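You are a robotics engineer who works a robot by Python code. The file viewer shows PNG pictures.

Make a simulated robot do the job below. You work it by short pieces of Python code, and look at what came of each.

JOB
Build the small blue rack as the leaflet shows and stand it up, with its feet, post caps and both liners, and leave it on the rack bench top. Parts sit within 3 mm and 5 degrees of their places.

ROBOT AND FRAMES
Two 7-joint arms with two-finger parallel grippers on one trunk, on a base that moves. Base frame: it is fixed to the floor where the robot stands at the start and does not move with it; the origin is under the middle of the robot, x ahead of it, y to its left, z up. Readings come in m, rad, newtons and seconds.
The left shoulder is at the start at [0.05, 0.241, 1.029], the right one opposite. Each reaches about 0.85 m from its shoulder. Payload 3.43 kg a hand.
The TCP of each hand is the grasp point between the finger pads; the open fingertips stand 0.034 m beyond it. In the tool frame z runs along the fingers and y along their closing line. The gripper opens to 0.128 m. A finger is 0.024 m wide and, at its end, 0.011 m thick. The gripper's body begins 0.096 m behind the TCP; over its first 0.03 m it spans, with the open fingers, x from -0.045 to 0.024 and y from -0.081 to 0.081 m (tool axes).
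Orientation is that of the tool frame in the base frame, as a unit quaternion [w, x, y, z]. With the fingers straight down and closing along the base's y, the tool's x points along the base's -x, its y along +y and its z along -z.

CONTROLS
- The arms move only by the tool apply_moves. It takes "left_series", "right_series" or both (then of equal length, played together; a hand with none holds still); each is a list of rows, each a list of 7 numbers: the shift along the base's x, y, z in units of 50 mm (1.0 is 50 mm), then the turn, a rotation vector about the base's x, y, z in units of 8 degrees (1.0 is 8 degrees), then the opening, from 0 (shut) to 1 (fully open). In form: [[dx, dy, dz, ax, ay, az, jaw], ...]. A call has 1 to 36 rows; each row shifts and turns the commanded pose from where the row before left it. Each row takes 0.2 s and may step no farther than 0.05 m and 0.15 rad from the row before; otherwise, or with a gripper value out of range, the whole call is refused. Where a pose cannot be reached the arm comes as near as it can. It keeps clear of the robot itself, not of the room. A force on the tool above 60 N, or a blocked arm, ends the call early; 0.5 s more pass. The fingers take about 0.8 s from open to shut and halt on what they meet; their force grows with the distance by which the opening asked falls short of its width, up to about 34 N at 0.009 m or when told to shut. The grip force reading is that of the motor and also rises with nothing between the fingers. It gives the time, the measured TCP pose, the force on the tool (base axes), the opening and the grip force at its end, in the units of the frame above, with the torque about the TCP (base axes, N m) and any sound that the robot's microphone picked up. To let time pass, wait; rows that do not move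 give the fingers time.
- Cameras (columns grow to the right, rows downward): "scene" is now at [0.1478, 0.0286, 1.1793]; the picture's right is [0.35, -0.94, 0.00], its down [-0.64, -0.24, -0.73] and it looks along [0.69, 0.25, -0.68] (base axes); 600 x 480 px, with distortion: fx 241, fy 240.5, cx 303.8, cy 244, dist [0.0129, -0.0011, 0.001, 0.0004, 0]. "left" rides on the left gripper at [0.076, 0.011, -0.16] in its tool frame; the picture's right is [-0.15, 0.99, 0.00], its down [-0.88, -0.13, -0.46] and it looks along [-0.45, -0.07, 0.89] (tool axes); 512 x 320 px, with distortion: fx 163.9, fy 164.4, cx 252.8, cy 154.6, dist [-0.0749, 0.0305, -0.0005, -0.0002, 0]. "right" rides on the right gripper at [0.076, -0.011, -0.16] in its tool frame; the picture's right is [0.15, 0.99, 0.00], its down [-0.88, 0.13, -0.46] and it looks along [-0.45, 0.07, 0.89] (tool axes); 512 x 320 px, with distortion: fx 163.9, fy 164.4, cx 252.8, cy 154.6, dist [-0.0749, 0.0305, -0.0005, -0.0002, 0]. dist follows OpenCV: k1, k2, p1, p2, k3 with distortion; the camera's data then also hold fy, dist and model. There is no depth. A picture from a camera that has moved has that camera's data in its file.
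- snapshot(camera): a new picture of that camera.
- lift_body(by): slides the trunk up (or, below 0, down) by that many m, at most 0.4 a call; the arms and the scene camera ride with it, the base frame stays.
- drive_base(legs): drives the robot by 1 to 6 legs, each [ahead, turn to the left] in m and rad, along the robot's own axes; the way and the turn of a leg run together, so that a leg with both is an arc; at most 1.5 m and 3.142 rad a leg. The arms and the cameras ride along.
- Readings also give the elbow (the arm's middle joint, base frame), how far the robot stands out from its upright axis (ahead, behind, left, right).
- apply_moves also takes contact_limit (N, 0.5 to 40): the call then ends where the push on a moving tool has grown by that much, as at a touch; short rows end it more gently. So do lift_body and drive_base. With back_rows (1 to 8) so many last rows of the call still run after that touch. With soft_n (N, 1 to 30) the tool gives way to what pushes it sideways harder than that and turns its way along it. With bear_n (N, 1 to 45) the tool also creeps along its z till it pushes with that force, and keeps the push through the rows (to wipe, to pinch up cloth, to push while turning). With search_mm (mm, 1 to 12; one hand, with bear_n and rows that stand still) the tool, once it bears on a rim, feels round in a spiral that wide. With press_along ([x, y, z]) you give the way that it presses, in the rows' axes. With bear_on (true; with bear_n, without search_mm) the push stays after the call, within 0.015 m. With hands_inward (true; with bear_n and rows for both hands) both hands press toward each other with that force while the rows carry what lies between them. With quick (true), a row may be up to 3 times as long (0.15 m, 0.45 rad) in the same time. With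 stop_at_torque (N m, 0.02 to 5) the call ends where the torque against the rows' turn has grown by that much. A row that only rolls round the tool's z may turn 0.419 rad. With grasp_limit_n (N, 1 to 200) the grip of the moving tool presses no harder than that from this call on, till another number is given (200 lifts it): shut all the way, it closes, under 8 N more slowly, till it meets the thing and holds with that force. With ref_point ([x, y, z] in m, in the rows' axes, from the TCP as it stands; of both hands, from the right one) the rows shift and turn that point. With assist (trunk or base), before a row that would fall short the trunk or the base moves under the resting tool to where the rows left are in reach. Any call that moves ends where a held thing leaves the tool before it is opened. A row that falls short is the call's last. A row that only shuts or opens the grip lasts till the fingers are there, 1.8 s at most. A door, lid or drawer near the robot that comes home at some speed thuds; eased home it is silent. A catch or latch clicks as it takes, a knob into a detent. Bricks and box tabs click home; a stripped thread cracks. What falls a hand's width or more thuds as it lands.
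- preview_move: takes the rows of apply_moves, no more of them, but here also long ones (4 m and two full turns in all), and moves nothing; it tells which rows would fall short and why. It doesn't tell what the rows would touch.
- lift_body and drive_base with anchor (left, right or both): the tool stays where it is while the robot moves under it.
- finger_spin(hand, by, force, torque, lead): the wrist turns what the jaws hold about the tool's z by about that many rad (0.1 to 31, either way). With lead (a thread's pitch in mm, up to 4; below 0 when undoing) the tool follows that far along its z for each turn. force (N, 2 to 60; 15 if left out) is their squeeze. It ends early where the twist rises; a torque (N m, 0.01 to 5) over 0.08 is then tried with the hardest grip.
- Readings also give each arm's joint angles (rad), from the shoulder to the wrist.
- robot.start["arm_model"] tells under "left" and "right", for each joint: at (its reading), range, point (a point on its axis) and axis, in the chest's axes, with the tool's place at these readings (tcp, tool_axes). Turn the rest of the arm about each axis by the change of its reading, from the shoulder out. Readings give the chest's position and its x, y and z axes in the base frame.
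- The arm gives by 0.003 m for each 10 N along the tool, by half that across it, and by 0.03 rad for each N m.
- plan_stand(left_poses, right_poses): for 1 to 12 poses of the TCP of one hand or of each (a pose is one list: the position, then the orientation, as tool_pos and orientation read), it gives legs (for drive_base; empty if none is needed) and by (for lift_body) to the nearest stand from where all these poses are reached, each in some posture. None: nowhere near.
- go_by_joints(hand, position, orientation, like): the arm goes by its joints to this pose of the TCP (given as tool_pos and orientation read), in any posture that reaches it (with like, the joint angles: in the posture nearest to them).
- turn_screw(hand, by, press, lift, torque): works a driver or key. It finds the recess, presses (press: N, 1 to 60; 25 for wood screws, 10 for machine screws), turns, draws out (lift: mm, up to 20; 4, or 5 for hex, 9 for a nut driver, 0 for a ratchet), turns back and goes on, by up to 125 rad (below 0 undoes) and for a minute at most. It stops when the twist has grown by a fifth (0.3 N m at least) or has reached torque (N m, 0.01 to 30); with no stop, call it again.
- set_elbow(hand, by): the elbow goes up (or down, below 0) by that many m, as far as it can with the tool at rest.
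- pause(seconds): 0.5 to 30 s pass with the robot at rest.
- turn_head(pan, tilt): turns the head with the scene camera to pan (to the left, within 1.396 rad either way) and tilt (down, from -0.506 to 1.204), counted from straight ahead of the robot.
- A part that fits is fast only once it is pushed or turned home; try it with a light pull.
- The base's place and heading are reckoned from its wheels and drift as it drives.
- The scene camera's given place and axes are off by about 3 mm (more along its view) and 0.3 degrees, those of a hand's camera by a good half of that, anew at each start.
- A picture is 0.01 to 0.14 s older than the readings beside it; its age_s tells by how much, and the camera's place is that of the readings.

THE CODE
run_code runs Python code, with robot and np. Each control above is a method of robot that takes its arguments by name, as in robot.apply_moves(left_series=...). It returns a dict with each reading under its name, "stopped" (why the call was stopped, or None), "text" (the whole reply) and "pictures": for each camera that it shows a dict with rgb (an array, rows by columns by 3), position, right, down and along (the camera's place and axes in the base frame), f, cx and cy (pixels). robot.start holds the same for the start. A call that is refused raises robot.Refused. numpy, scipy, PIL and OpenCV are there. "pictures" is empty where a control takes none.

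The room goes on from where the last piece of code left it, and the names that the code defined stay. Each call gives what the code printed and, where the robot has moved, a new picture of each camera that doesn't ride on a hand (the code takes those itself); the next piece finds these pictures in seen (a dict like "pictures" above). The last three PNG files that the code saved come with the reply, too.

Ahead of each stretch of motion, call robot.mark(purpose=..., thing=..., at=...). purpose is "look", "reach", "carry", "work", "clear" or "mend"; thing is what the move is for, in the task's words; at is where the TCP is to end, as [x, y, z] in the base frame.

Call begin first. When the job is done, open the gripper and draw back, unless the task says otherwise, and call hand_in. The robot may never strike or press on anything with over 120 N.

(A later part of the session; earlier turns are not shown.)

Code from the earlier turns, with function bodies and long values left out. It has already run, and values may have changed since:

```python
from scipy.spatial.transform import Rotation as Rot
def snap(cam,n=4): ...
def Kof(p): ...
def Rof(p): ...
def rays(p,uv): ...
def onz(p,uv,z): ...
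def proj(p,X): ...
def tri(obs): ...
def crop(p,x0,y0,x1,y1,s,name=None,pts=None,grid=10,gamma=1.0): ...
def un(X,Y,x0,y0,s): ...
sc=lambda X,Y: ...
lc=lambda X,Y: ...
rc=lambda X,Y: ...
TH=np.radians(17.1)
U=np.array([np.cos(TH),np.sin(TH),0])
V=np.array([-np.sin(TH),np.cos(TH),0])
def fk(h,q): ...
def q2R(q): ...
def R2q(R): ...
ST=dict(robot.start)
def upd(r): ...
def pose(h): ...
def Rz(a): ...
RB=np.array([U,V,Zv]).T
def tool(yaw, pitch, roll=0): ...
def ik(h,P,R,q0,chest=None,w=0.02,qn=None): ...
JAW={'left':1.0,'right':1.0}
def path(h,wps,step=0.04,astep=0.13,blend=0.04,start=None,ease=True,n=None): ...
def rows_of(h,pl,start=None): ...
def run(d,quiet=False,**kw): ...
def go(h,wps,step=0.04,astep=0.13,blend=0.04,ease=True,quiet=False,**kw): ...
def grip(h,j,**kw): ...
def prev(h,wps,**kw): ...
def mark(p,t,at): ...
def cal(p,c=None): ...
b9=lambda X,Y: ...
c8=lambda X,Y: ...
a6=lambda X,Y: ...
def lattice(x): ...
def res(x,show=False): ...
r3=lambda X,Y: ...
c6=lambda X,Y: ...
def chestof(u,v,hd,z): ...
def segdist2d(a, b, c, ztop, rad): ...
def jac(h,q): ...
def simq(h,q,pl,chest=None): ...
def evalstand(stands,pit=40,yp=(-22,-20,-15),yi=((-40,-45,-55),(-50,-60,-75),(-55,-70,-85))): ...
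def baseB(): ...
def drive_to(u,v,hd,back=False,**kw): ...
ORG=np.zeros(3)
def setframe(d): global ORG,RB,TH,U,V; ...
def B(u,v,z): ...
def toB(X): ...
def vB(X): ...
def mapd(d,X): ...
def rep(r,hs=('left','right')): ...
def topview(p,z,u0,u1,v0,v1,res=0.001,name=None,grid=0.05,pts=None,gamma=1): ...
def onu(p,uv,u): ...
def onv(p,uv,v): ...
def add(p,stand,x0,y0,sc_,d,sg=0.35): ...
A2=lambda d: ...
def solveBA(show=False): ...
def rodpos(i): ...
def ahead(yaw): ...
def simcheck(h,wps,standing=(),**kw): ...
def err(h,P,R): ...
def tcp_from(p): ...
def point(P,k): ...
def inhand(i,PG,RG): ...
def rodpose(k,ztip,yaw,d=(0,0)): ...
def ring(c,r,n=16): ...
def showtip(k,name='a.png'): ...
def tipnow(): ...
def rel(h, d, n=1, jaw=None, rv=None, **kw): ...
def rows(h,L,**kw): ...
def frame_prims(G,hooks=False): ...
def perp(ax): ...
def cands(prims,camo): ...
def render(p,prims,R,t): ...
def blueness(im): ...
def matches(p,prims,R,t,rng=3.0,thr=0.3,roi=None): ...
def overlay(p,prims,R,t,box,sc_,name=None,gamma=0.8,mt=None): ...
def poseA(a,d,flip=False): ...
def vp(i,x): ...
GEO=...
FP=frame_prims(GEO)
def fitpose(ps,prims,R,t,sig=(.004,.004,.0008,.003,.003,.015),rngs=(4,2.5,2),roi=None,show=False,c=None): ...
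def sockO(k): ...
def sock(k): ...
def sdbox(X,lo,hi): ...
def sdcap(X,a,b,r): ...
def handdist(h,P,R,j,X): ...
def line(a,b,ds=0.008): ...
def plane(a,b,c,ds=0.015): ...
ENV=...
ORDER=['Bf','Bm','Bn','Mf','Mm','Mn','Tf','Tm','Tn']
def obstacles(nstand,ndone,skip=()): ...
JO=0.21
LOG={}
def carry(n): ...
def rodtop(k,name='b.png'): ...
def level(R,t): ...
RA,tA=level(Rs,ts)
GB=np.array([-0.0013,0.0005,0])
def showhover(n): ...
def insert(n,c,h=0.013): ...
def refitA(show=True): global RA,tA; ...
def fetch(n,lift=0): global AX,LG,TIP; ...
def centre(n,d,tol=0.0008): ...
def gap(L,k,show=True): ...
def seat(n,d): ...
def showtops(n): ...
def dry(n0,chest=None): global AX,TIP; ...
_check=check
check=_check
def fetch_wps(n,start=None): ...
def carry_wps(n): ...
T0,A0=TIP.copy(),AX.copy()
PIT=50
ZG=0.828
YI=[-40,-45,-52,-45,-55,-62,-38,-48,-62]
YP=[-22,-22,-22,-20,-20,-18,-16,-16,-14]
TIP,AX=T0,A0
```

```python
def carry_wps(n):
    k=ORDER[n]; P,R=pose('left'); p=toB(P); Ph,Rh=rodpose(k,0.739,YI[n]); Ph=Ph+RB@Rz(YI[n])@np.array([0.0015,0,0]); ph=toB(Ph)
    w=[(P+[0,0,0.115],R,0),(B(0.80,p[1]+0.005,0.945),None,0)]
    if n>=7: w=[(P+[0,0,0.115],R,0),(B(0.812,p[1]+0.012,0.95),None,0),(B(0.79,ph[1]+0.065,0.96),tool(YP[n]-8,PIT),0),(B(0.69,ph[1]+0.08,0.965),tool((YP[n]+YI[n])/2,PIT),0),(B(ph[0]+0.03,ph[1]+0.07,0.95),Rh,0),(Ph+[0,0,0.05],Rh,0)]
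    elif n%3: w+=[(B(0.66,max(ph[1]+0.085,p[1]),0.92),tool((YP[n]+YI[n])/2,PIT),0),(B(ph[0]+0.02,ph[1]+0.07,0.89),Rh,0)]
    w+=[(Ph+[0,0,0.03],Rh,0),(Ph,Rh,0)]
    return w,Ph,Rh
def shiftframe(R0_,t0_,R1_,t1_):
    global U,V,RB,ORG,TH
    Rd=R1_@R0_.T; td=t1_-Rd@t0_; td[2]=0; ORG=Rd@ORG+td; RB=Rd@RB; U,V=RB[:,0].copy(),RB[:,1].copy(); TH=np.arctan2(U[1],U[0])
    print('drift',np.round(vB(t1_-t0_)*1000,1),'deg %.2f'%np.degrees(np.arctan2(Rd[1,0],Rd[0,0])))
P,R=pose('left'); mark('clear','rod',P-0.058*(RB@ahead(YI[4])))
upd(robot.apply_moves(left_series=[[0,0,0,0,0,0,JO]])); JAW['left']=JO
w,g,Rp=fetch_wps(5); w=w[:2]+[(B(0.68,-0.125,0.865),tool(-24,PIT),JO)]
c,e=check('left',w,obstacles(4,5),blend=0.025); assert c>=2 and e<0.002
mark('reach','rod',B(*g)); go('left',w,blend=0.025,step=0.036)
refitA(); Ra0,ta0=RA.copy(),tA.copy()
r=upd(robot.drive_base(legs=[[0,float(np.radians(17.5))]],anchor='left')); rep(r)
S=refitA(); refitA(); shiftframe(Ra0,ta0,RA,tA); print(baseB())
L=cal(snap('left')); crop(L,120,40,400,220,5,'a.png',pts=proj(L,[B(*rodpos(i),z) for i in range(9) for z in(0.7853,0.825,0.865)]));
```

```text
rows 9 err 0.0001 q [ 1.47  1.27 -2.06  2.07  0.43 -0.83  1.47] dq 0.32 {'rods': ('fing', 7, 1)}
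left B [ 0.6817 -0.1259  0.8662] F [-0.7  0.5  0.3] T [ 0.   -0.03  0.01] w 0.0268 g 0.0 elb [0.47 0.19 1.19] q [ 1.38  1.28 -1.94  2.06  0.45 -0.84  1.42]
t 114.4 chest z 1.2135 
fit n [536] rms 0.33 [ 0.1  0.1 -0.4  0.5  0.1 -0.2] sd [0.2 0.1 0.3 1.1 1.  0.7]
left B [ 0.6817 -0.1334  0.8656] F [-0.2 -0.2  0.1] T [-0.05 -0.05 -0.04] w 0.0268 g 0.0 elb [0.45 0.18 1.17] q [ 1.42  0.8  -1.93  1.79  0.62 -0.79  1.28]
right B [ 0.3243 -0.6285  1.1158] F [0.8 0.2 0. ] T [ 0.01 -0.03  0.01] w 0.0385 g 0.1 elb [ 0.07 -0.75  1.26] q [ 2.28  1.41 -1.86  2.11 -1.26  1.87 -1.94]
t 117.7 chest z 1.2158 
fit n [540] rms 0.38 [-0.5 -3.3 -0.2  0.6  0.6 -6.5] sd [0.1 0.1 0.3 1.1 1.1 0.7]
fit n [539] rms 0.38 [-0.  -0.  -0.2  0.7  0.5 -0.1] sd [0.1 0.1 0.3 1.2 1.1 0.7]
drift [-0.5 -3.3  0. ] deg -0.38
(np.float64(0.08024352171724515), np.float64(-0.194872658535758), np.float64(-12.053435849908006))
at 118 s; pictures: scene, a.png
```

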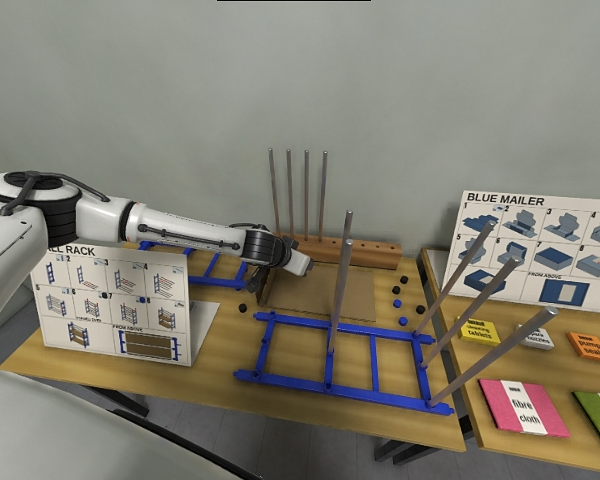

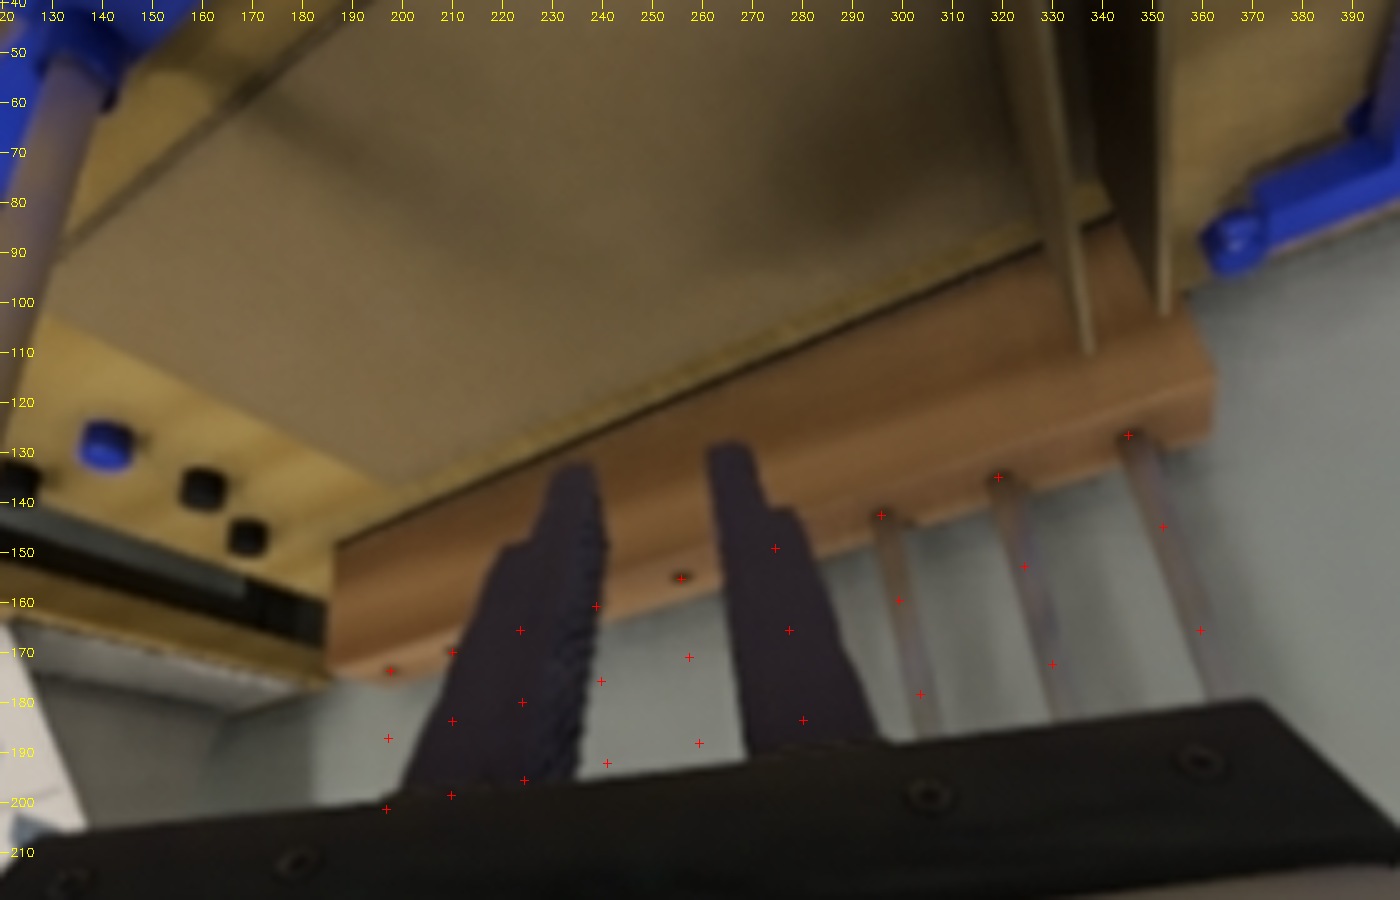

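```python
LAB=L
def take(n,w,g,Rp):
    global TIP,AX,LG
    c,e=check('left',w,obstacles(9-n,n),blend=0.025)
    if e>=0.002: assert 'every row is in reach' in prev('left',w,blend=0.025)['text']
    assert c>=2,(c,e)
    mark('reach','rod',B(*g))
    pl=path('left',w,blend=0.025,step=0.034); r=run({'left':pl},quiet=True); assert not r['stopped']
    L=cal(snap('left',2)); e1=err('left',B(*g),Rp); e2=vB(tcp_from(L)[0]-B(*g))*1000; print('at rod',e1,np.round(e2,1))
    lat=((e1[0]+e2)/2)@ahead(YP[n]+90)
    if abs(lat)>1.8: rel('left',-lat/1000*ahead(YP[n]+90))
    refitA()
    grip('left',0.0); assert 0.009<ST['left_gripper_width']<0.013
    LG=cal(snap('left',2)); Pa,Ra=tcp_from(LG); Pb,Rb=pose('left')
    TIP,AX=inhand(8-n,(Pa+Pb+tcp_from(L)[0])/3,Rot.from_matrix([Ra,Rb]).mean().as_matrix()); print('TIP',TIP,AX); LOG['grip',n]=LG
def fetch(n):
    P,R=pose('left'); mark('clear','rod',P-0.058*(RB@ahead(YI[n-1])))
    if JAW['left']==0: upd(robot.apply_moves(left_series=[[0,0,0,0,0,0,JO]])); JAW['left']=JO
    take(n,*fetch_wps(n))
def carry(n):
    w,Ph,Rh=carry_wps(n); ob=obstacles(8-n,n); JAW['left']=0.085
    c,e=check('left',[(a,b,0.085) for a,b,_ in w],ob,carry=lambda Y:sdcap(Y,TIP+0.085*AX,TIP+0.4*AX,0.006),blend=0.02); JAW['left']=0
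    if e>=0.002: assert 'every row is in reach' in prev('left',w,blend=0.02)['text']
    assert c>=2,(c,e)
    mark('carry','rod',Ph-[0,0,0.023])
    pl=path('left',w,blend=0.02,step=0.032); r=run({'left':pl},quiet=True); assert not r['stopped']
    L=cal(snap('left',4)); LOG['hover',n]=L; d,R=gap(L,ORDER[n]); d=d-Rz(YI[n])@GB; print('gap mm',np.round(d*1000,1),'pose err',err('left',Ph,Rh))
    return d
GB=np.array([-0.0018,0.0005,0])
w,g,Rp=fetch_wps(5); take(5,w[-2:],g,Rp); d=carry(5); showhover(5)
if np.hypot(*d[:2])<0.005: ok=seat(5,d); showtops(5)
```

```text
rows 7 err 0.0001 q [ 1.29  0.2  -1.86  0.55  1.37 -0.5   0.5 ] dq 0.25 {'wall': ('fing', 13, 6), 'stand': ('fing', 10, 6), 'stock': ('body', 6, 6), 'rods': ('body', 46, 0)}
at rod (array([-0.8, -0.6, -0.6]), array([1.1, 1.9, 0.8])) [ 0.2 -1.3  0.3]
fit n [541] rms 0.43 [-0.   0.1 -0.2  0.2  0.6 -0.2] sd [0.1 0.1 0.3 0.9 1.2 0.7]
left B [ 0.8646 -0.1662  0.8274] F [0.4 1.4 0.4] T [ 0.03  0.   -0.02] w 0.0108 g 33.4 elb [0.48 0.02 1.12] q [ 1.28  0.22 -1.79  0.58  1.3  -0.53  0.52]
t 120.5 chest z 1.2117 
TIP [0.0785 0.     0.0944] [-0.6413  0.     -0.7673]
rows 18 err 0.0001 q [ 1.24  0.76 -1.97  2.35  0.3  -0.93  1.14] dq 0.25 {'wall': ('fing', 15, 1), 'stand': ('held', 10, 0), 'stock': ('body', 6, 1), 'rods': ('body', 33, 8)}
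fit n [80] rms 0.48 [ 0.7 -0.9 -0.8 -0.8 -0.6  2.6] sd [0.3 0.7 1.  3.  2.9 2.9]
gap mm [-0.7 -2.8 10. ] pose err (array([-0.2, -3.7,  1.6]), array([-0.9,  8.9, -0.8]))
top px [355.9795 268.7635] px per mm ahead [ 0.7611 -0.2183] left [-0.4164 -0.6111] up [ 0.1271 -0.564 ]
STOPPED stopped in row 2 (left hand): it sank and bears again, or is held from two sides; the commanded pose is now the measured one
left B [ 0.4213 -0.2312  0.8398] F [-0.3  0.5 -0.3] T [-0.15 -0.03  0.  ] w 0.0107 g 33.6 elb [0.43 0.18 1.11] q [ 1.19  0.76 -1.99  2.32  0.22 -0.9   1.16]
t 132.6 chest z 1.205 ['the left tool went since the first touch: [-0.0048, -0.0001, -0.0159]', 'heard: snap']
5 after: reading [ -2.3  -2.4 -14.4] hand axes [ -2.5   0.2 -14. ] SNAP
fit n [392] rms 0.55 [-2.4 -0.5 -0.1  0.3  0.2  5.3] sd [0.2 0.2 0.3 1.  1.  0.9]
at 133 s; pictures: scene, a.png, b.png
```

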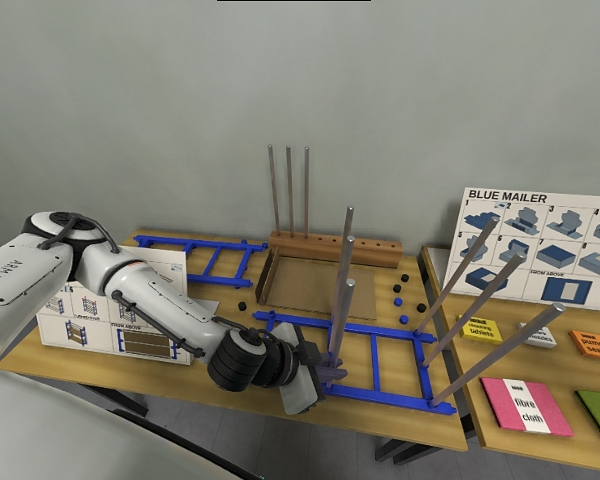

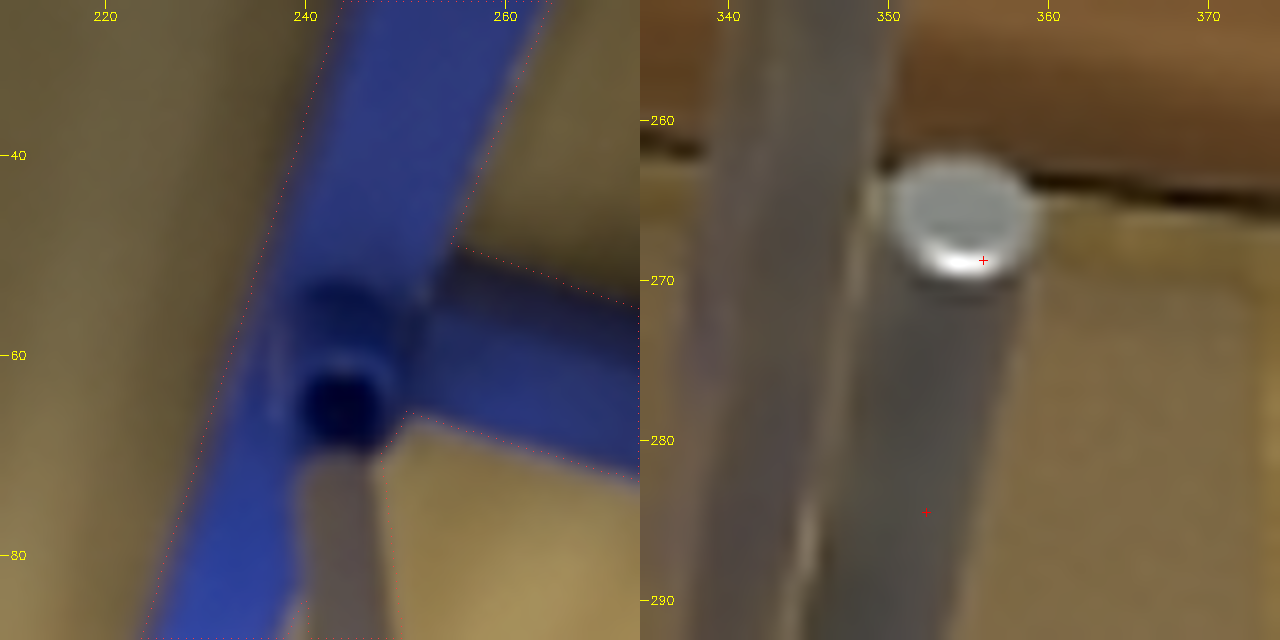

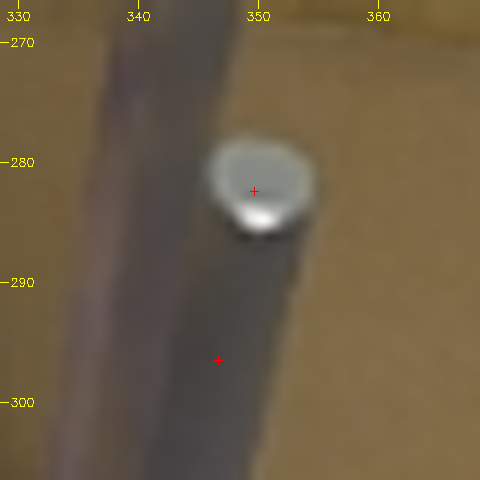

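```python
def seat(n,d):
    P,R=pose('left'); mark('work','rod',P-[0,0,d[2]+0.015])
    for tol in(0.0012,0.0016):
        if np.hypot(*d[:2])<tol: break
        upd(robot.apply_moves(left_series=[[*map(float,RB@np.r_[-d[:2],min(0,0.004-d[2])]/0.05),0,0,0,0]]))
        L=cal(snap('left',3)); d,R=gap(L,ORDER[n],False); d=d-Rz(YI[n])@GB; print('gap mm',np.round(d*1000,1))
    r=rows('left',[(0,0,0)]*2,bear_n=12,press_along=[0,0,-1],search_mm=4); ok='snap' in r['text']
    L=cal(snap('left',3)); LOG['seat',n]=L; d,R=gap(L,ORDER[n],False); print(n,'after: reading',np.round((tipnow()-sock(ORDER[n]))*1000,1),'hand axes',np.round(Rz(-YI[n])@d*1000,1),'SNAP' if ok else 'NO SNAP')
    return ok
GB=np.array([-0.002,0.0004,0])
fetch(6); d=carry(6); showhover(6)
if np.hypot(*d[:2])<0.006: ok=seat(6,d); showtops(6)
```

```text
rows 16 err 0.0001 q [ 1.35  0.36 -1.92  0.75  1.32 -0.5   0.63] dq 0.23 {'wall': ('fing', 15, 15), 'stand': ('fing', 9, 15), 'stock': ('fing', 7, 14), 'rods': ('fing', 7, 0)}
at rod (array([-2.7,  1.3, -0.7]), array([-4. ,  1.4,  2.5])) [-2.6  2.1  1.2]
fit n [530] rms 0.59 [ 0.1  0.1 -0.1 -0.2  0.6 -0.9] sd [0.1 0.1 0.3 1.  1.2 0.7]
left B [ 0.8618 -0.1161  0.8271] F [-0.4 -0.4  0.3] T [ 0.01 -0.01  0.05] w 0.0108 g 33.9 elb [0.48 0.06 1.13] q [ 1.34  0.38 -1.89  0.77  1.28 -0.5   0.64]
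t 138.3 chest z 1.207 
TIP [0.0766 0.     0.0962] [-0.6423  0.     -0.7665]
rows 13 err 0.0001 q [ 1.49  1.21 -2.09  2.13  0.52 -0.59  1.04] dq 0.23 {'leaflet': ('body', 48, 12), 'wall': ('fing', 16, 1), 'stand': ('held', 9, 0), 'stock': ('body', 8, 1)}
fit n [91] rms 0.27 [ 1.5 -1.1  0.3  1.9  1.   3.3] sd [0.3 0.3 0.6 3.6 3.  2.8]
gap mm [ 4.  -2.7 10. ] pose err (array([ 2.9, -1.7,  3. ]), array([-1. ,  2.5, -2.2]))
top px [251.9307 186.7919] px per mm ahead [ 0.4757 -0.2018] left [-0.3311 -0.2118] up [-0.0848 -0.5105]
gap mm [0.8 1.3 2.1]
STOPPED stopped in row 2 (left hand): it sank and bears again, or is held from two sides; the commanded pose is now the measured one
left B [ 0.5832 -0.0548  0.8399] F [-0.6  0.4 -0.1] T [-0.04  0.02 -0.02] w 0.0108 g 33.8 elb [0.36 0.28 1.17] q [ 1.35  1.19 -2.02  2.09  0.43 -0.57  1.08]
t 145.2 chest z 1.2085 ['the left tool went since the first touch: [0.0001, -0.0001, -0.0008]', 'heard: snap']
6 after: reading [ -0.6  -0.6 -14.5] hand axes [ -3.9   1.1 -14.9] SNAP
fit n [521] rms 0.57 [ 1.4 -0.1 -0.2 -0.   0.5 -5.7] sd [0.1 0.1 0.3 0.9 1.1 0.7]
at 145 s; pictures: scene, a.png, b.png
```

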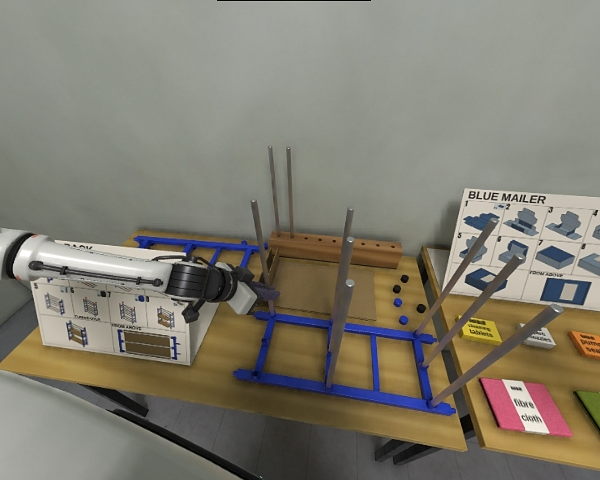

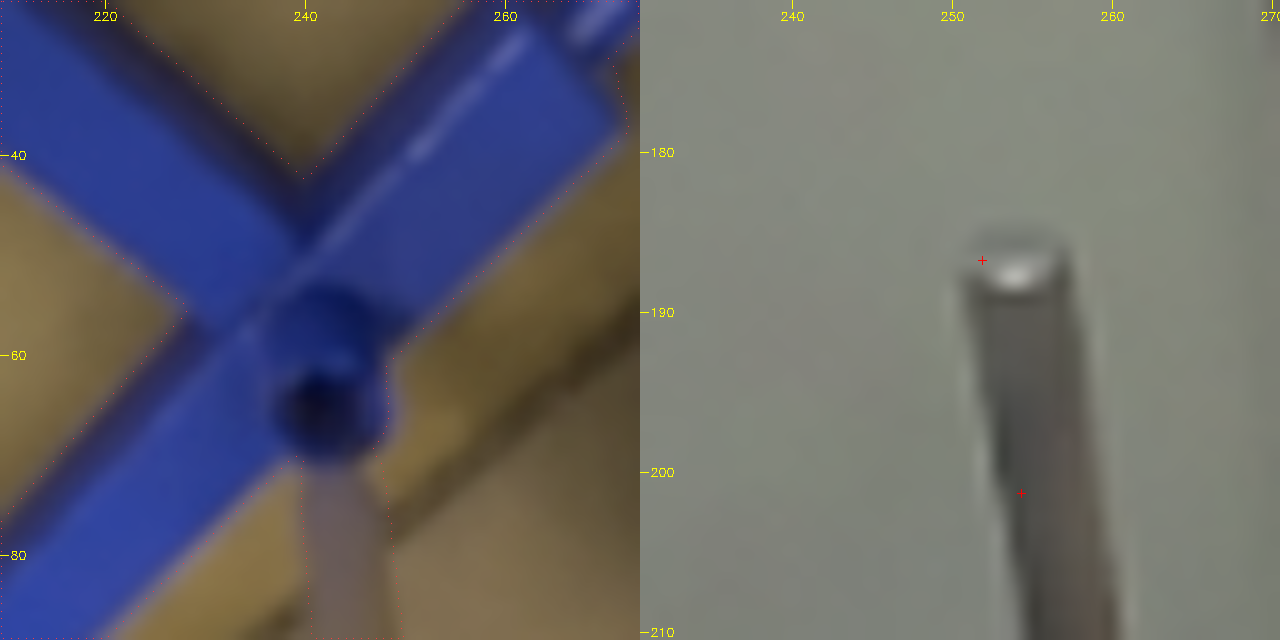

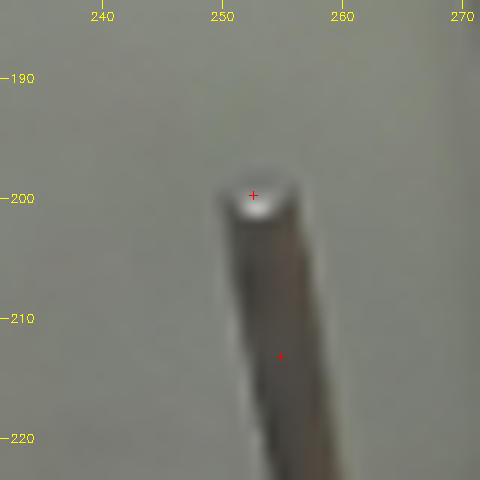

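```python
GB=np.array([-0.0025,0.0005,0])
fetch(7); d=carry(7); showhover(7)
if np.hypot(*d[:2])<0.007: ok=seat(7,d); showtops(7)
```

```text
rows 16 err 0.0001 q [ 1.34  0.47 -1.89  0.8   1.36 -0.46  0.52] dq 0.23 {'leaflet': ('cam', 41, 8), 'wall': ('fing', 13, 15), 'stand': ('fing', 9, 15), 'stock': ('fing', 7, 14), 'rods': ('fing', 5, 0)}
at rod (array([ 1.9, -1.1, -3. ]), array([-2.8, -1.6, -3.2])) [ 2.2  0.7 -3.4]
fit n [520] rms 0.59 [ 0.   0.1 -0.2 -0.1  0.5 -0.1] sd [0.1 0.1 0.3 0.9 1.1 0.7]
left B [ 0.8678 -0.0681  0.8259] F [0.6 2.5 0.3] T [ 0.09 -0.04  0.  ] w 0.0108 g 33.7 elb [0.47 0.09 1.13] q [ 1.29  0.46 -1.81  0.75  1.32 -0.48  0.49]
t 150.8 chest z 1.2147 
TIP [0.0794 0.     0.0901] [-0.643   0.     -0.7658]
rows 18 err 0.0002 q [ 1.36  1.34 -2.08  2.29  0.4  -0.54  0.92] dq 0.29 {'leaflet': ('cam', 42, 8), 'wall': ('fing', 12, 0), 'stand': ('held', 10, 0), 'stock': ('body', 5, 1), 'rods': ('body', 19, 10)}
fit n [124] rms 0.28 [ 1.5 -1.6  0.8 -0.5  0.4 -1.9] sd [0.1 0.2 0.4 2.8 2.6 2.2]
gap mm [ 0.  -0.6  7.2] pose err (array([-0.8,  0.7,  0.7]), array([-4. ,  6. , -6.5]))
top px [235.4653 220.9316] px per mm ahead [ 0.6202 -0.2229] left [-0.2512 -0.3342] up [-0.1274 -0.5199]
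STOPPED stopped in row 2 (left hand): it sank and bears again, or is held from two sides; the commanded pose is now the measured one
left B [ 0.5074 -0.0573  0.8376] F [0.2 1.4 1.1] T [-0.07  0.06  0.04] w 0.0107 g 34.1 elb [0.33 0.3  1.17] q [ 1.15  1.31 -1.93  2.24  0.33 -0.52  0.93]
t 158.7 chest z 1.2166 ['the left tool went since the first touch: [-0.0001, -0.0003, -0.0008]', 'heard: snap']
7 after: reading [ -1.3   1.1 -13.9] hand axes [ -3.5   0.9 -14.4] SNAP
fit n [489] rms 0.66 [ 0.3 -0.9 -0.1 -0.3  0.6 -1.5] sd [0.1 0.1 0.3 1.  1.2 0.7]
at 159 s; pictures: scene, a.png, b.png
```

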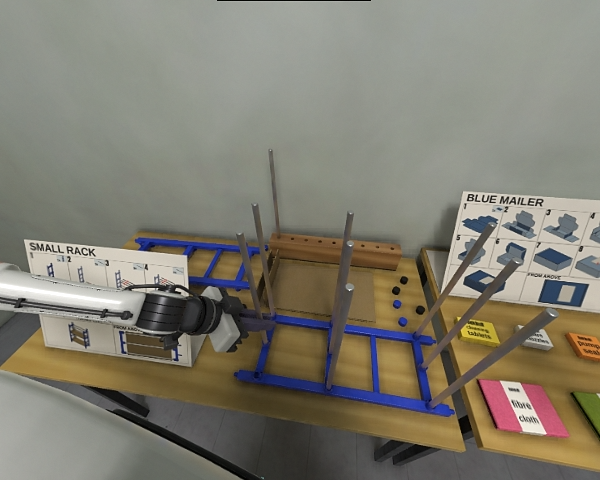

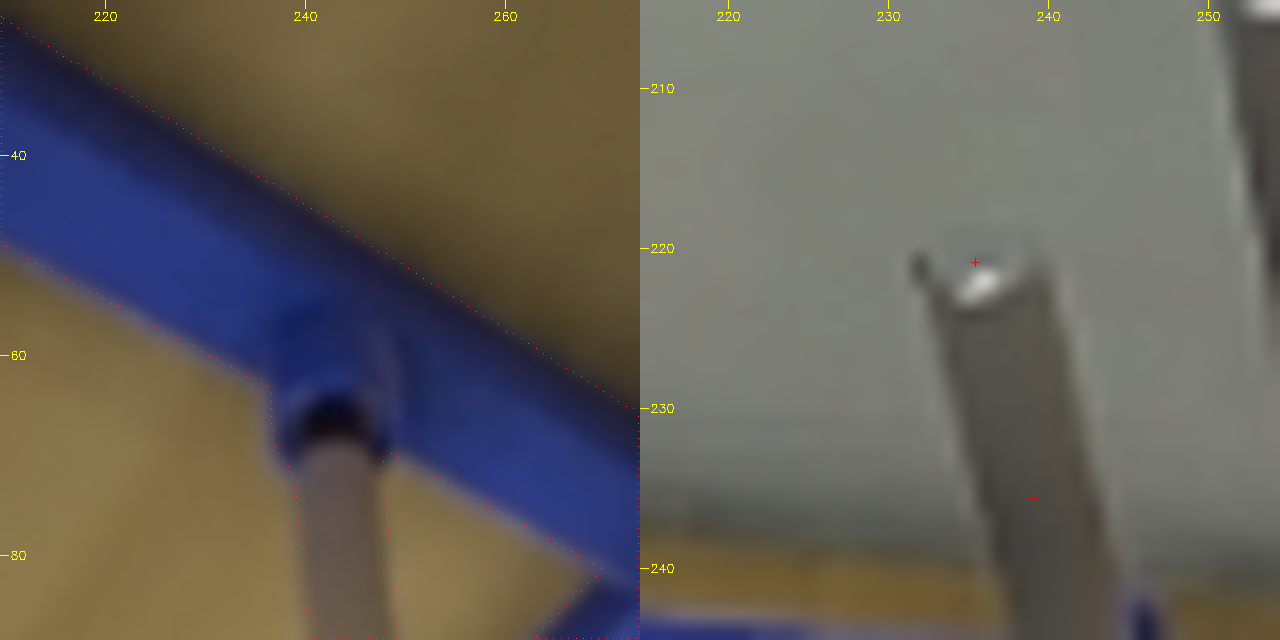

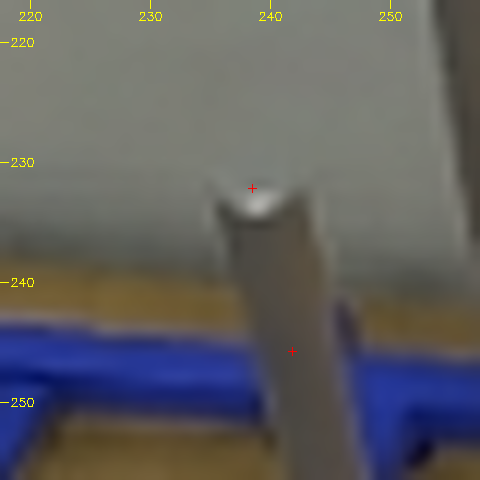

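```python
fetch(8); d=carry(8); showhover(8)
if np.hypot(*d[:2])<0.007: ok=seat(8,d); showtops(8)
```

```text
rows 17 err 0.0002 q [ 1.24  0.58 -1.67  0.82  1.25 -0.51  0.44] dq 0.29 {'leaflet': ('cam', 38, 10), 'wall': ('fing', 15, 16), 'stand': ('fing', 9, 16), 'tabs': ('fing', 56, 15), 'stock': ('fing', 7, 16), 'rods': ('fing', 7, 1)}
at rod (array([ 0.1, -1.4,  0.1]), array([-0.6, -2.2, -3.2])) [-0.4 -0.1  0.6]
fit n [508] rms 0.61 [-0.1  0.  -0.  -0.2  0.5  0. ] sd [0.1 0.1 0.2 1.  1.1 0.7]
left B [ 0.8648 -0.0173  0.8285] F [ 0.4  3.2 -0.5] T [0.13 0.02 0.03] w 0.011 g 34.1 elb [0.46 0.13 1.12] q [ 1.23  0.59 -1.63  0.84  1.22 -0.53  0.44]
t 164.4 chest z 1.2117 
TIP [0.0795 0.     0.0939] [-0.646   0.     -0.7633]
rows 19 err 0.0185 q [ 1.2   1.51 -2.03  2.44  0.5  -0.43  0.52] dq 0.37 {'leaflet': ('cam', 42, 7), 'wall': ('fing', 13, 1), 'stand': ('held', 10, 0), 'tabs': ('held', 54, 0), 'rods': ('body', 29, 9)}
19 left hand would fall short: row 17 (row 17: joint 4 at its end (1 is at the shoulder); short by 0.033 m and 0.0 rad; another posture of the arm reaches the last pose; with assist the robot looks for a place from which the rows are in reach)
Traceback (most recent call last):
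  File "code52", line 2, in <module>
    fetch(8); d=carry(8); showhover(8)
                ~~~~~^^^
  File "code49", line 24, in carry
    if e>=0.002: assert 'every row is in reach' in prev('left',w,blend=0.02)['text']
                        ^^^^^^^^^^^^^^^^^^^^^^^^^^^^^^^^^^^^^^^^^^^^^^^^^^^^^^^^^^^^
AssertionError
at 164 s; pictures: scene
```

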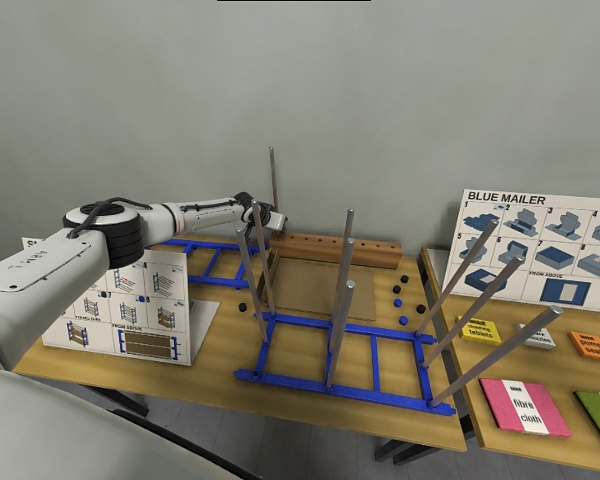

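```python
YI[8]=-80
_cw=carry_wps
def carry_wps(n):
    w,Ph,Rh=_cw(n); ph=toB(Ph)
    w=w[:4]+[(B(0.53,ph[1]+0.075,0.95),tool(-68,PIT),0),(B(ph[0]+0.015,ph[1]+0.05,0.90),Rh,0),(Ph+[0,0,0.025],Rh,0),(Ph,Rh,0)]
    return w,Ph,Rh
d=carry(8); showhover(8)
if np.hypot(*d[:2])<0.007: ok=seat(8,d); showtops(8)
```

```text
rows 20 err 0.0002 q [ 1.14  1.5  -1.85  2.31  1.4  -0.43 -0.53] dq 0.21 {'leaflet': ('body', 39, 14), 'wall': ('fing', 13, 1), 'stand': ('held', 10, 0), 'tabs': ('held', 54, 0), 'rods': ('fing', 28, 14)}
fit n [102] rms 0.30 [-0.1 -2.6 -0.   0.2  0.5 -0.8] sd [0.1 0.4 0.7 3.  2.8 2.1]
gap mm [-0.3 -2.3  7.2] pose err (array([-0.3, -0.2, -1.4]), array([-2.4,  5.7, -1.3]))
top px [212.93   256.5724] px per mm ahead [ 0.8003 -0.0179] left [ 0.194  -0.5701] up [-0.2044 -0.5484]
gap mm [ 0.3 -0.3  3.5]
STOPPED stopped in row 2 (left hand): it sank and bears again, or is held from two sides; the commanded pose is now the measured one
left B [ 0.4248 -0.0569  0.8409] F [0.3 0.1 1.2] T [0.02 0.   0.  ] w 0.0109 g 33.6 elb [0.29 0.32 1.18] q [ 0.98  1.46 -1.72  2.26  1.36 -0.42 -0.51]
t 173.0 chest z 1.2097 ['the left tool went since the first touch: [0.0012, -0.0014, -0.0132]']
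8 after: reading [ -1.1   1.7 -13.6] hand axes [ -3.5   1.4 -13.8] NO SNAP
fit n [493] rms 0.62 [ 0.2 -0.3 -0.2 -0.2  0.5  0.1] sd [0.2 0.1 0.3 1.  1.1 0.7]
at 173 s; pictures: scene, a.png, b.png
```

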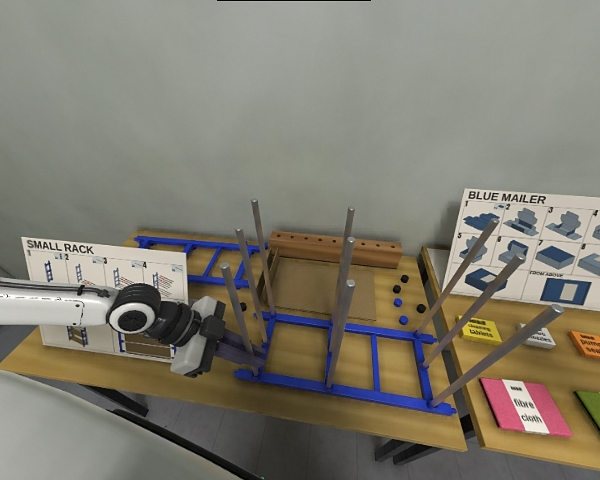

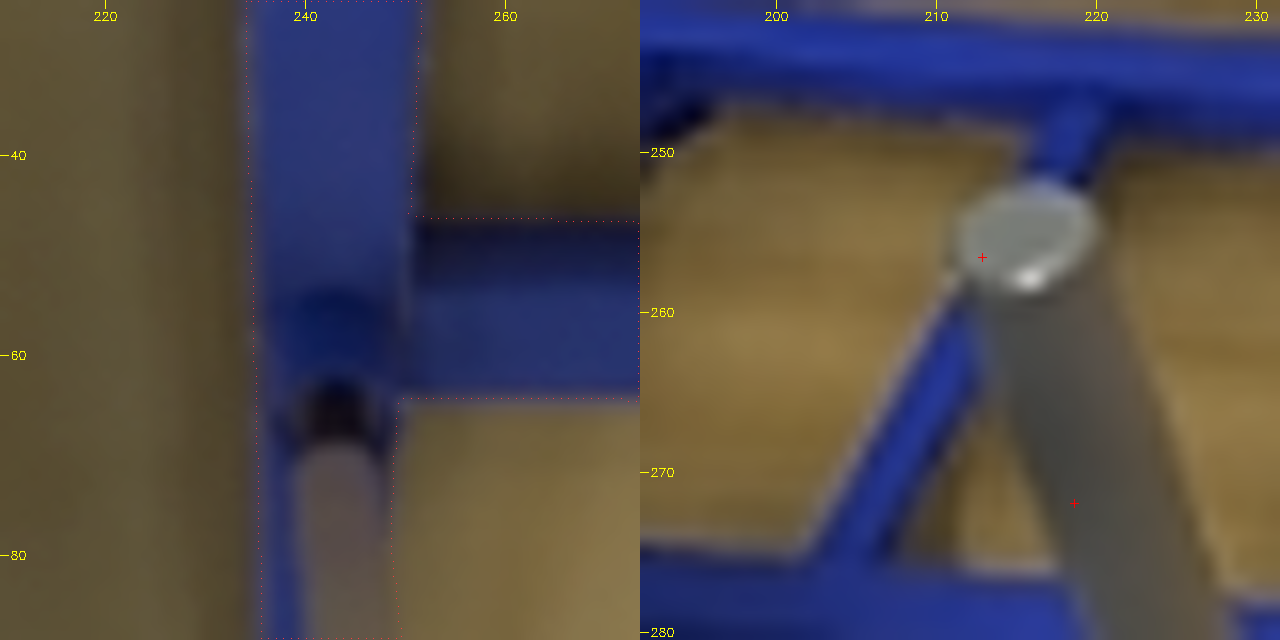

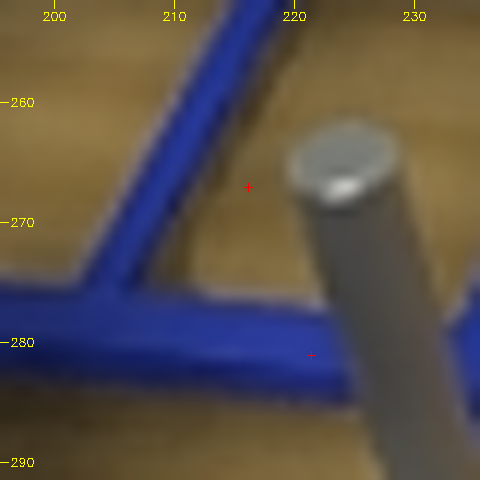

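```python
S,top,(x0,y0)=LOG['S',8]; X=onz(S,[un(343,160,x0,y0,12)],top[2])[0]; dv=vB(X-top); print(dv)
rv=np.cross([0,0,1],-dv)/0.398
P,R=pose('left'); tipw=RA@(sockO('Tn')-[0,0,0.015])+tA
mark('work','rod',P-RB@dv*0.3)
r=rel('left',(0,0,0),n=7,rv=rv,bear_n=13,press_along=[0,0,-1],ref_point=[float(x) for x in tipw-P])
showtops(8)
```

```text
[ 0.0053 -0.0089  0.    ]
left B [ 0.4246 -0.0561  0.84  ] F [-0.1  0.8 12.4] T [ 0.13  0.12 -0.09] w 0.0109 g 34.2 elb [0.28 0.32 1.18] q [ 0.96  1.48 -1.73  2.26  1.42 -0.38 -0.59]
t 174.5 chest z 1.2104 ['heard: snap']
fit n [491] rms 0.60 [ 0.2 -0.3 -0.1 -0.2  0.6 -0.5] sd [0.1 0.1 0.3 1.  1.1 0.7]
at 175 s; pictures: scene, b.png
```

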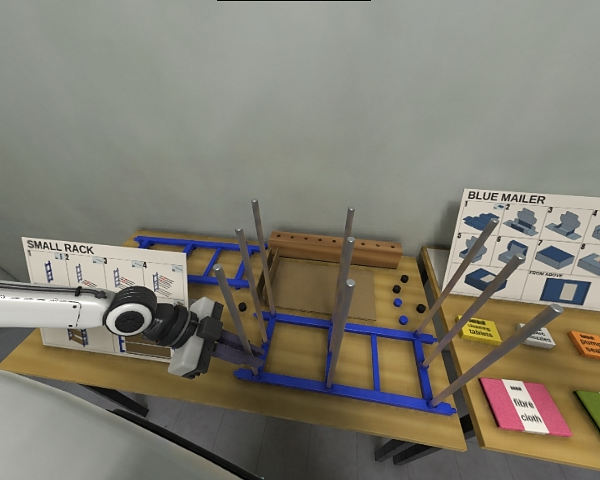

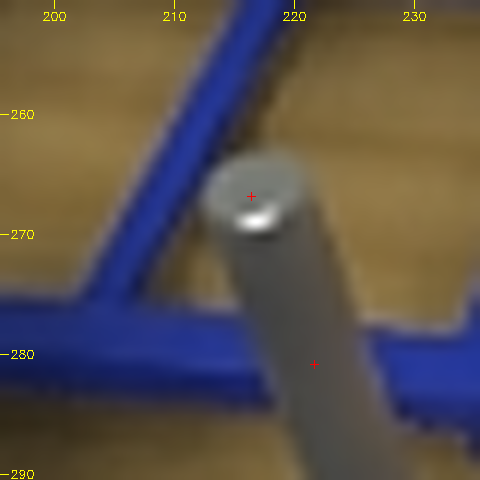

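```python
S=cal(snap('scene',6))
RBf=RB@np.diag([-1.,1,-1]); tBf=B(0.765,0.31,0.700+GEO['st'])
RBf,tBf=fitpose(S,FP,RBf,tBf,sig=(.01,.01,.0005,.002,.002,.03),rngs=(6,4,2.5),show=True); print(toB(tBf))
overlay(S,FP,RBf,tBf,(110,215,300,315),8,'a.png',mt=fitpose.MT[0][1])
setF=dict(u=0.035,v=-0.063,hd=-42)
ch=chestof(0.035,-0.063,-42,1.21)
cp,cR=np.array(ST['chest position']),np.array(ST['chest axes']).T
P,R=pose('left'); p=toB(P); JAW['left']=JO
Pup=cp+cR@[0.40,0.27,-0.005]; Rup=tool(8,75); print(toB(Pup))
w0=[(B(*(p-0.058*ahead(-80)+[0,0,0.03])),R,JO),(B(0.45,0.04,1.0),tool(-60,60),0.3),(Pup,Rup,0.36)]
check('left',w0,obstacles(0,9)); q,st=check.last
pp,rr,_=fk('left',q); st=(ch[1]@pp+ch[0],ch[1]@rr); print(toB(st[0]))
tb=toB(tBf); Rg=tool(0,72); gB=np.array([tb[0]-0.006,tb[1],0.748])
check('left',[(B(0.70,0.28,1.08),Rg,0.36),(B(*(gB+[0,0,0.09])),Rg,0.36),(B(*gB),Rg,0.36)],obstacles(0,9),q0=q,start=st,chest=ch); q,st=check.last; print([np.round(x[0],2) for x in check.o[::3]])
check('left',[(B(*(gB+[0,0,0.3])),Rg,0.36),(B(0.70,0.25,1.2),Rg,0.36),(B(0.5,-0.23,1.2),Rg,0.36),(B(0.5,-0.23,1.13),Rg,0.36)],{'leaflet':(ENV['leaflet'],0)},q0=q,start=st,chest=ch); print([np.round(x[0],2) for x in check.o[::3]],check.o[-1][2][3])
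JAW['left']=0
```

```text
fit n [324] rms 0.91 [-5.  11.  -2.1 -2.6  1.  20.5] sd [1.3 1.1 1.5 2.5 2.2 2.1]
[0.76   0.321  0.7291]
[ 0.5268 -0.0156  1.2058]
rows 17 err 0.0001 q [ 2.02  0.98 -1.33  1.98  1.81 -1.98  1.39] dq 0.24 {'rods': ('fing', 7, 0)}
[ 0.5129 -0.13    1.205 ]
rows 22 err 0.0002 q [ 1.41  1.44 -2.52  0.96  2.52 -0.42 -0.23] dq 0.40 {'leaflet': ('cam', 12, 19), 'bench': ('fing', 14, 21), 'rods': ('fing', 25, 3)}
[array([ 2.02,  1.03, -1.33,  2.01,  1.8 , -1.98,  1.37]), array([ 1.98,  1.38, -1.33,  2.1 ,  1.72, -1.98,  1.17]), array([ 1.95,  1.69, -1.35,  2.06,  1.57, -1.94,  0.87]), array([ 1.91,  1.89, -1.4 ,  1.88,  1.43, -1.83,  0.57]), array([ 1.89,  1.96, -1.5 ,  1.62,  1.35, -1.64,  0.35]), array([ 1.86,  1.96, -1.83,  1.48,  1.37, -1.27,  0.29]), array([ 1.9 ,  1.79, -2.31,  1.2 ,  1.6 , -0.85,  0.18]), array([ 1.41,  1.44, -2.52,  0.96,  2.52, -0.42, -0.23])]
rows 29 err 0.0001 q [-0.89  2.53  1.22  1.87  1.81 -1.58  1.88] dq 0.43 {'leaflet': ('cam', 13, 2)}
[array([ 1.58,  1.51, -2.57,  1.01,  2.29, -0.47, -0.09]), array([ 1.84,  1.83, -2.11,  1.24,  1.54, -0.97,  0.19]), array([ 1.86,  1.87, -1.71,  1.32,  1.4 , -1.37,  0.18]), array([ 1.91,  1.82, -1.41,  1.4 ,  1.31, -1.73,  0.23]), array([ 1.66,  1.72, -0.94,  1.51,  1.34, -2.01,  0.4 ]), array([ 1.05,  1.7 , -0.38,  1.79,  1.53, -2.01,  0.8 ]), array([ 0.17,  1.93,  0.33,  1.95,  1.81, -1.75,  1.16]), array([-0.16,  2.27,  0.55,  1.97,  2.02, -1.51,  1.4 ]), array([-0.48,  2.51,  0.9 ,  1.84,  2.06, -1.51,  1.63]), array([-0.87,  2.54,  1.23,  1.84,  1.84, -1.61,  1.86])] [0.4986 0.0617 1.3706]
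at 175 s; pictures: a.png
```

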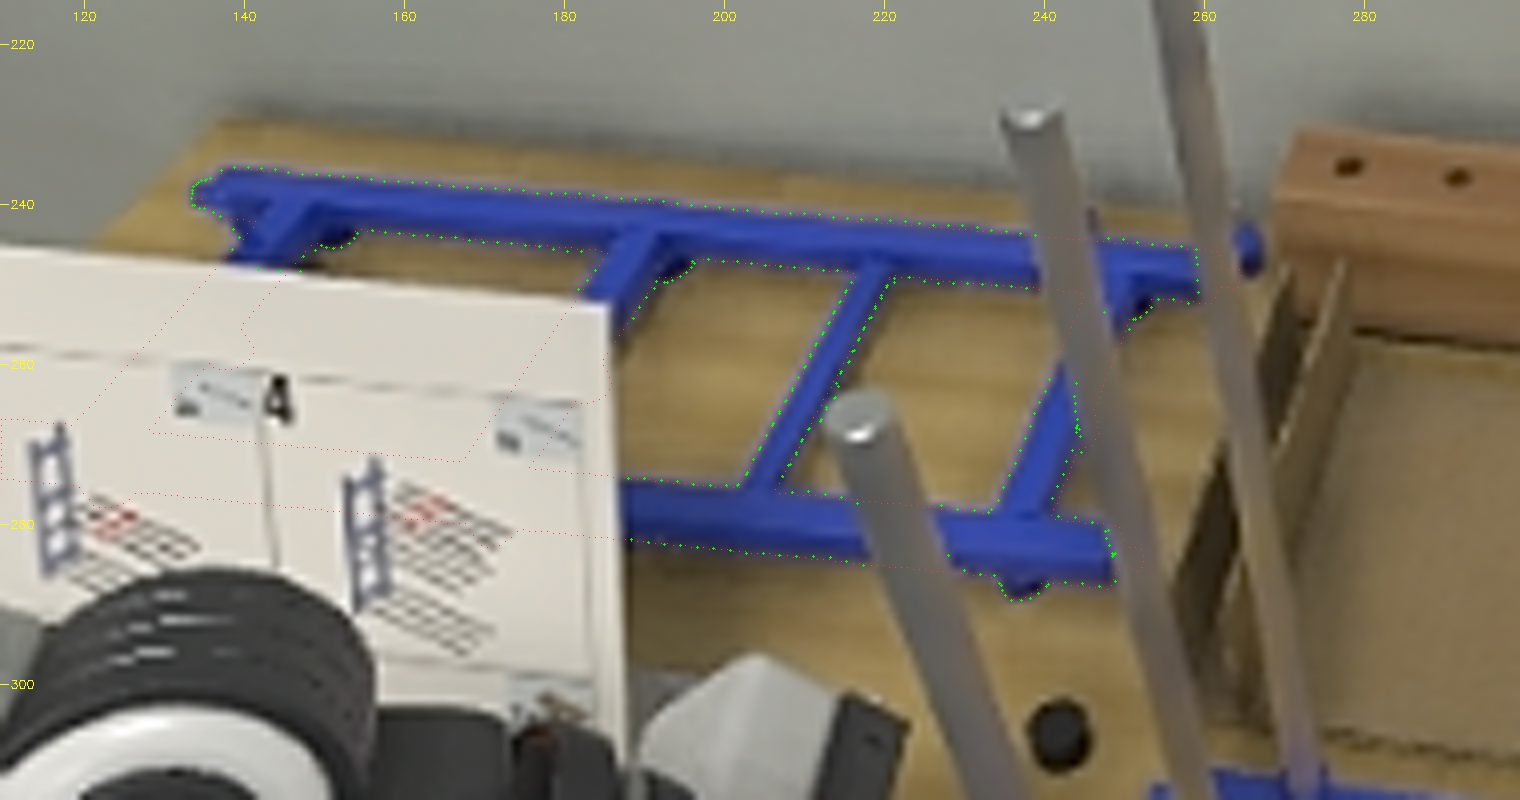

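```python
def rehome(q,ch): pp,rr,_=fk('left',q); return (ch[1]@pp+ch[0],ch[1]@rr)
ch=chestof(0.075,-0.04,-22,1.21); ch2=chestof(0.075,-0.04,-40,1.225); JAW['left']=JO
Pup=cp+cR@[0.50,0.24,-0.02]; Rup=tool(8,75); print(toB(Pup))
w0=[(B(*(p-0.058*ahead(-80)+[0,0,0.02])),R,JO),(B(0.49,0.045,1.0),tool(-50,60),0.3),(B(0.58,0.03,1.12),tool(-15,70),0.36),(Pup,Rup,0.36)]
check('left',w0,obstacles(0,9)); q,st=check.last; print([np.round(x[0],2) for x in check.o[::3]]); st=rehome(q,ch); print(toB(st[0]))
Rg=tool(1.2,80); gB=np.array([tb[0]-0.004,tb[1],0.748])
check('left',[(B(0.74,0.30,1.05),Rg,0.36),(B(*(gB+[0,0,0.09])),Rg,0.36),(B(*gB),Rg,0.36)],obstacles(0,9),q0=q,start=st,chest=ch); q,st=check.last; print([np.round(x[0],2) for x in check.o[::3]])
check('left',[(B(*(gB+[0,0,0.27])),Rg,0.36),(B(0.70,0.25,1.165),Rg,0.36),(B(0.56,0.0,1.165),Rg,0.36)],{'leaflet':(ENV['leaflet'],0)},q0=q,start=st,chest=ch); q,st=check.last; print([np.round(x[0],2) for x in check.o[::3]],check.o[-1][2][3])
for c_ in(ch,ch2):
    s_=rehome(q,c_); print(toB(s_[0]))
    check('left',[(B(0.5,-0.23,1.165),Rg,0.36),(B(0.5,-0.23,1.13),Rg,0.36)],{'leaflet':(ENV['leaflet'],0)},q0=q,start=s_,chest=c_); print([np.round(x[0],2) for x in check.o[::3]],check.o[-1][2][3])
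JAW['left']=0
```

```text
[ 0.6184 -0.0658  1.1909]
rows 16 err 0.0001 q [ 1.81  0.72 -1.22  1.64  1.53 -1.98  1.24] dq 0.24 {'rods': ('fing', 4, 13)}
[array([ 0.97,  1.53, -1.73,  2.26,  1.54, -0.38, -0.73]), array([ 1.05,  1.79, -1.59,  2.36,  1.68, -0.56, -0.65]), array([ 1.2 ,  1.79, -1.26,  2.4 ,  1.61, -0.96, -0.03]), array([ 1.34,  1.46, -1.02,  2.24,  1.56, -1.47,  0.51]), array([ 1.55,  1.03, -1.01,  1.95,  1.49, -1.9 ,  0.93]), array([ 1.81,  0.72, -1.22,  1.64,  1.53, -1.98,  1.24])]
[ 0.6285 -0.0048  1.19  ]
rows 19 err 0.0001 q [ 1.    1.02 -1.45  0.83  1.57 -0.93  0.2 ] dq 0.10 {'leaflet': ('fore', 26, 18), 'bench': ('fing', 14, 18), 'rods': ('fing', 57, 0)}
[array([ 1.79,  0.77, -1.22,  1.66,  1.53, -1.97,  1.21]), array([ 1.71,  1.01, -1.23,  1.68,  1.49, -1.89,  1.  ]), array([ 1.62,  1.2 , -1.25,  1.57,  1.45, -1.78,  0.72]), array([ 1.53,  1.28, -1.29,  1.34,  1.42, -1.65,  0.44]), array([ 1.34,  1.28, -1.37,  1.26,  1.45, -1.37,  0.38]), array([ 1.14,  1.18, -1.43,  1.07,  1.5 , -1.1 ,  0.31]), array([ 1.  ,  1.02, -1.45,  0.83,  1.57, -0.93,  0.2 ])]
rows 20 err 0.0000 q [ 1.78  0.78 -1.21  1.86  1.7  -2.    1.51] dq 0.14 {'leaflet': ('cam', 37, 1)}
[array([ 1.03,  1.06, -1.45,  0.89,  1.55, -0.96,  0.24]), array([ 1.23,  1.22, -1.42,  1.13,  1.48, -1.2 ,  0.33]), array([ 1.45,  1.27, -1.35,  1.2 ,  1.44, -1.5 ,  0.33]), array([ 1.65,  1.26, -1.27,  1.35,  1.43, -1.78,  0.47]), array([ 1.77,  1.18, -1.22,  1.52,  1.49, -1.98,  0.71]), array([ 1.76,  1.05, -1.2 ,  1.77,  1.61, -2.  ,  1.11]), array([ 1.78,  0.82, -1.21,  1.86,  1.69, -2.  ,  1.46])] [0.4988 0.2691 1.2665]
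[0.56  0.    1.165]
rows 9 err 0.0000 q [ 1.79  0.08 -1.36  1.41  1.58 -1.86  1.73] dq 0.11 {}
[array([ 1.79,  0.73, -1.22,  1.85,  1.69, -1.99,  1.54]), array([ 1.81,  0.43, -1.27,  1.68,  1.67, -1.96,  1.68]), array([ 1.84,  0.11, -1.32,  1.41,  1.61, -1.91,  1.71])] [0.494  0.0568 1.2819]
[ 0.5486 -0.1518  1.18  ]
rows 5 err 0.0000 q [ 1.74  0.5  -1.33  1.78  1.62 -1.92  1.99] dq 0.15 {}
[array([ 1.79,  0.73, -1.23,  1.85,  1.69, -1.99,  1.6 ]), array([ 1.77,  0.49, -1.32,  1.75,  1.64, -1.95,  1.98])] [0.5653 0.037  1.276 ]
at 175 s; pictures: none, as the robot has not moved
```

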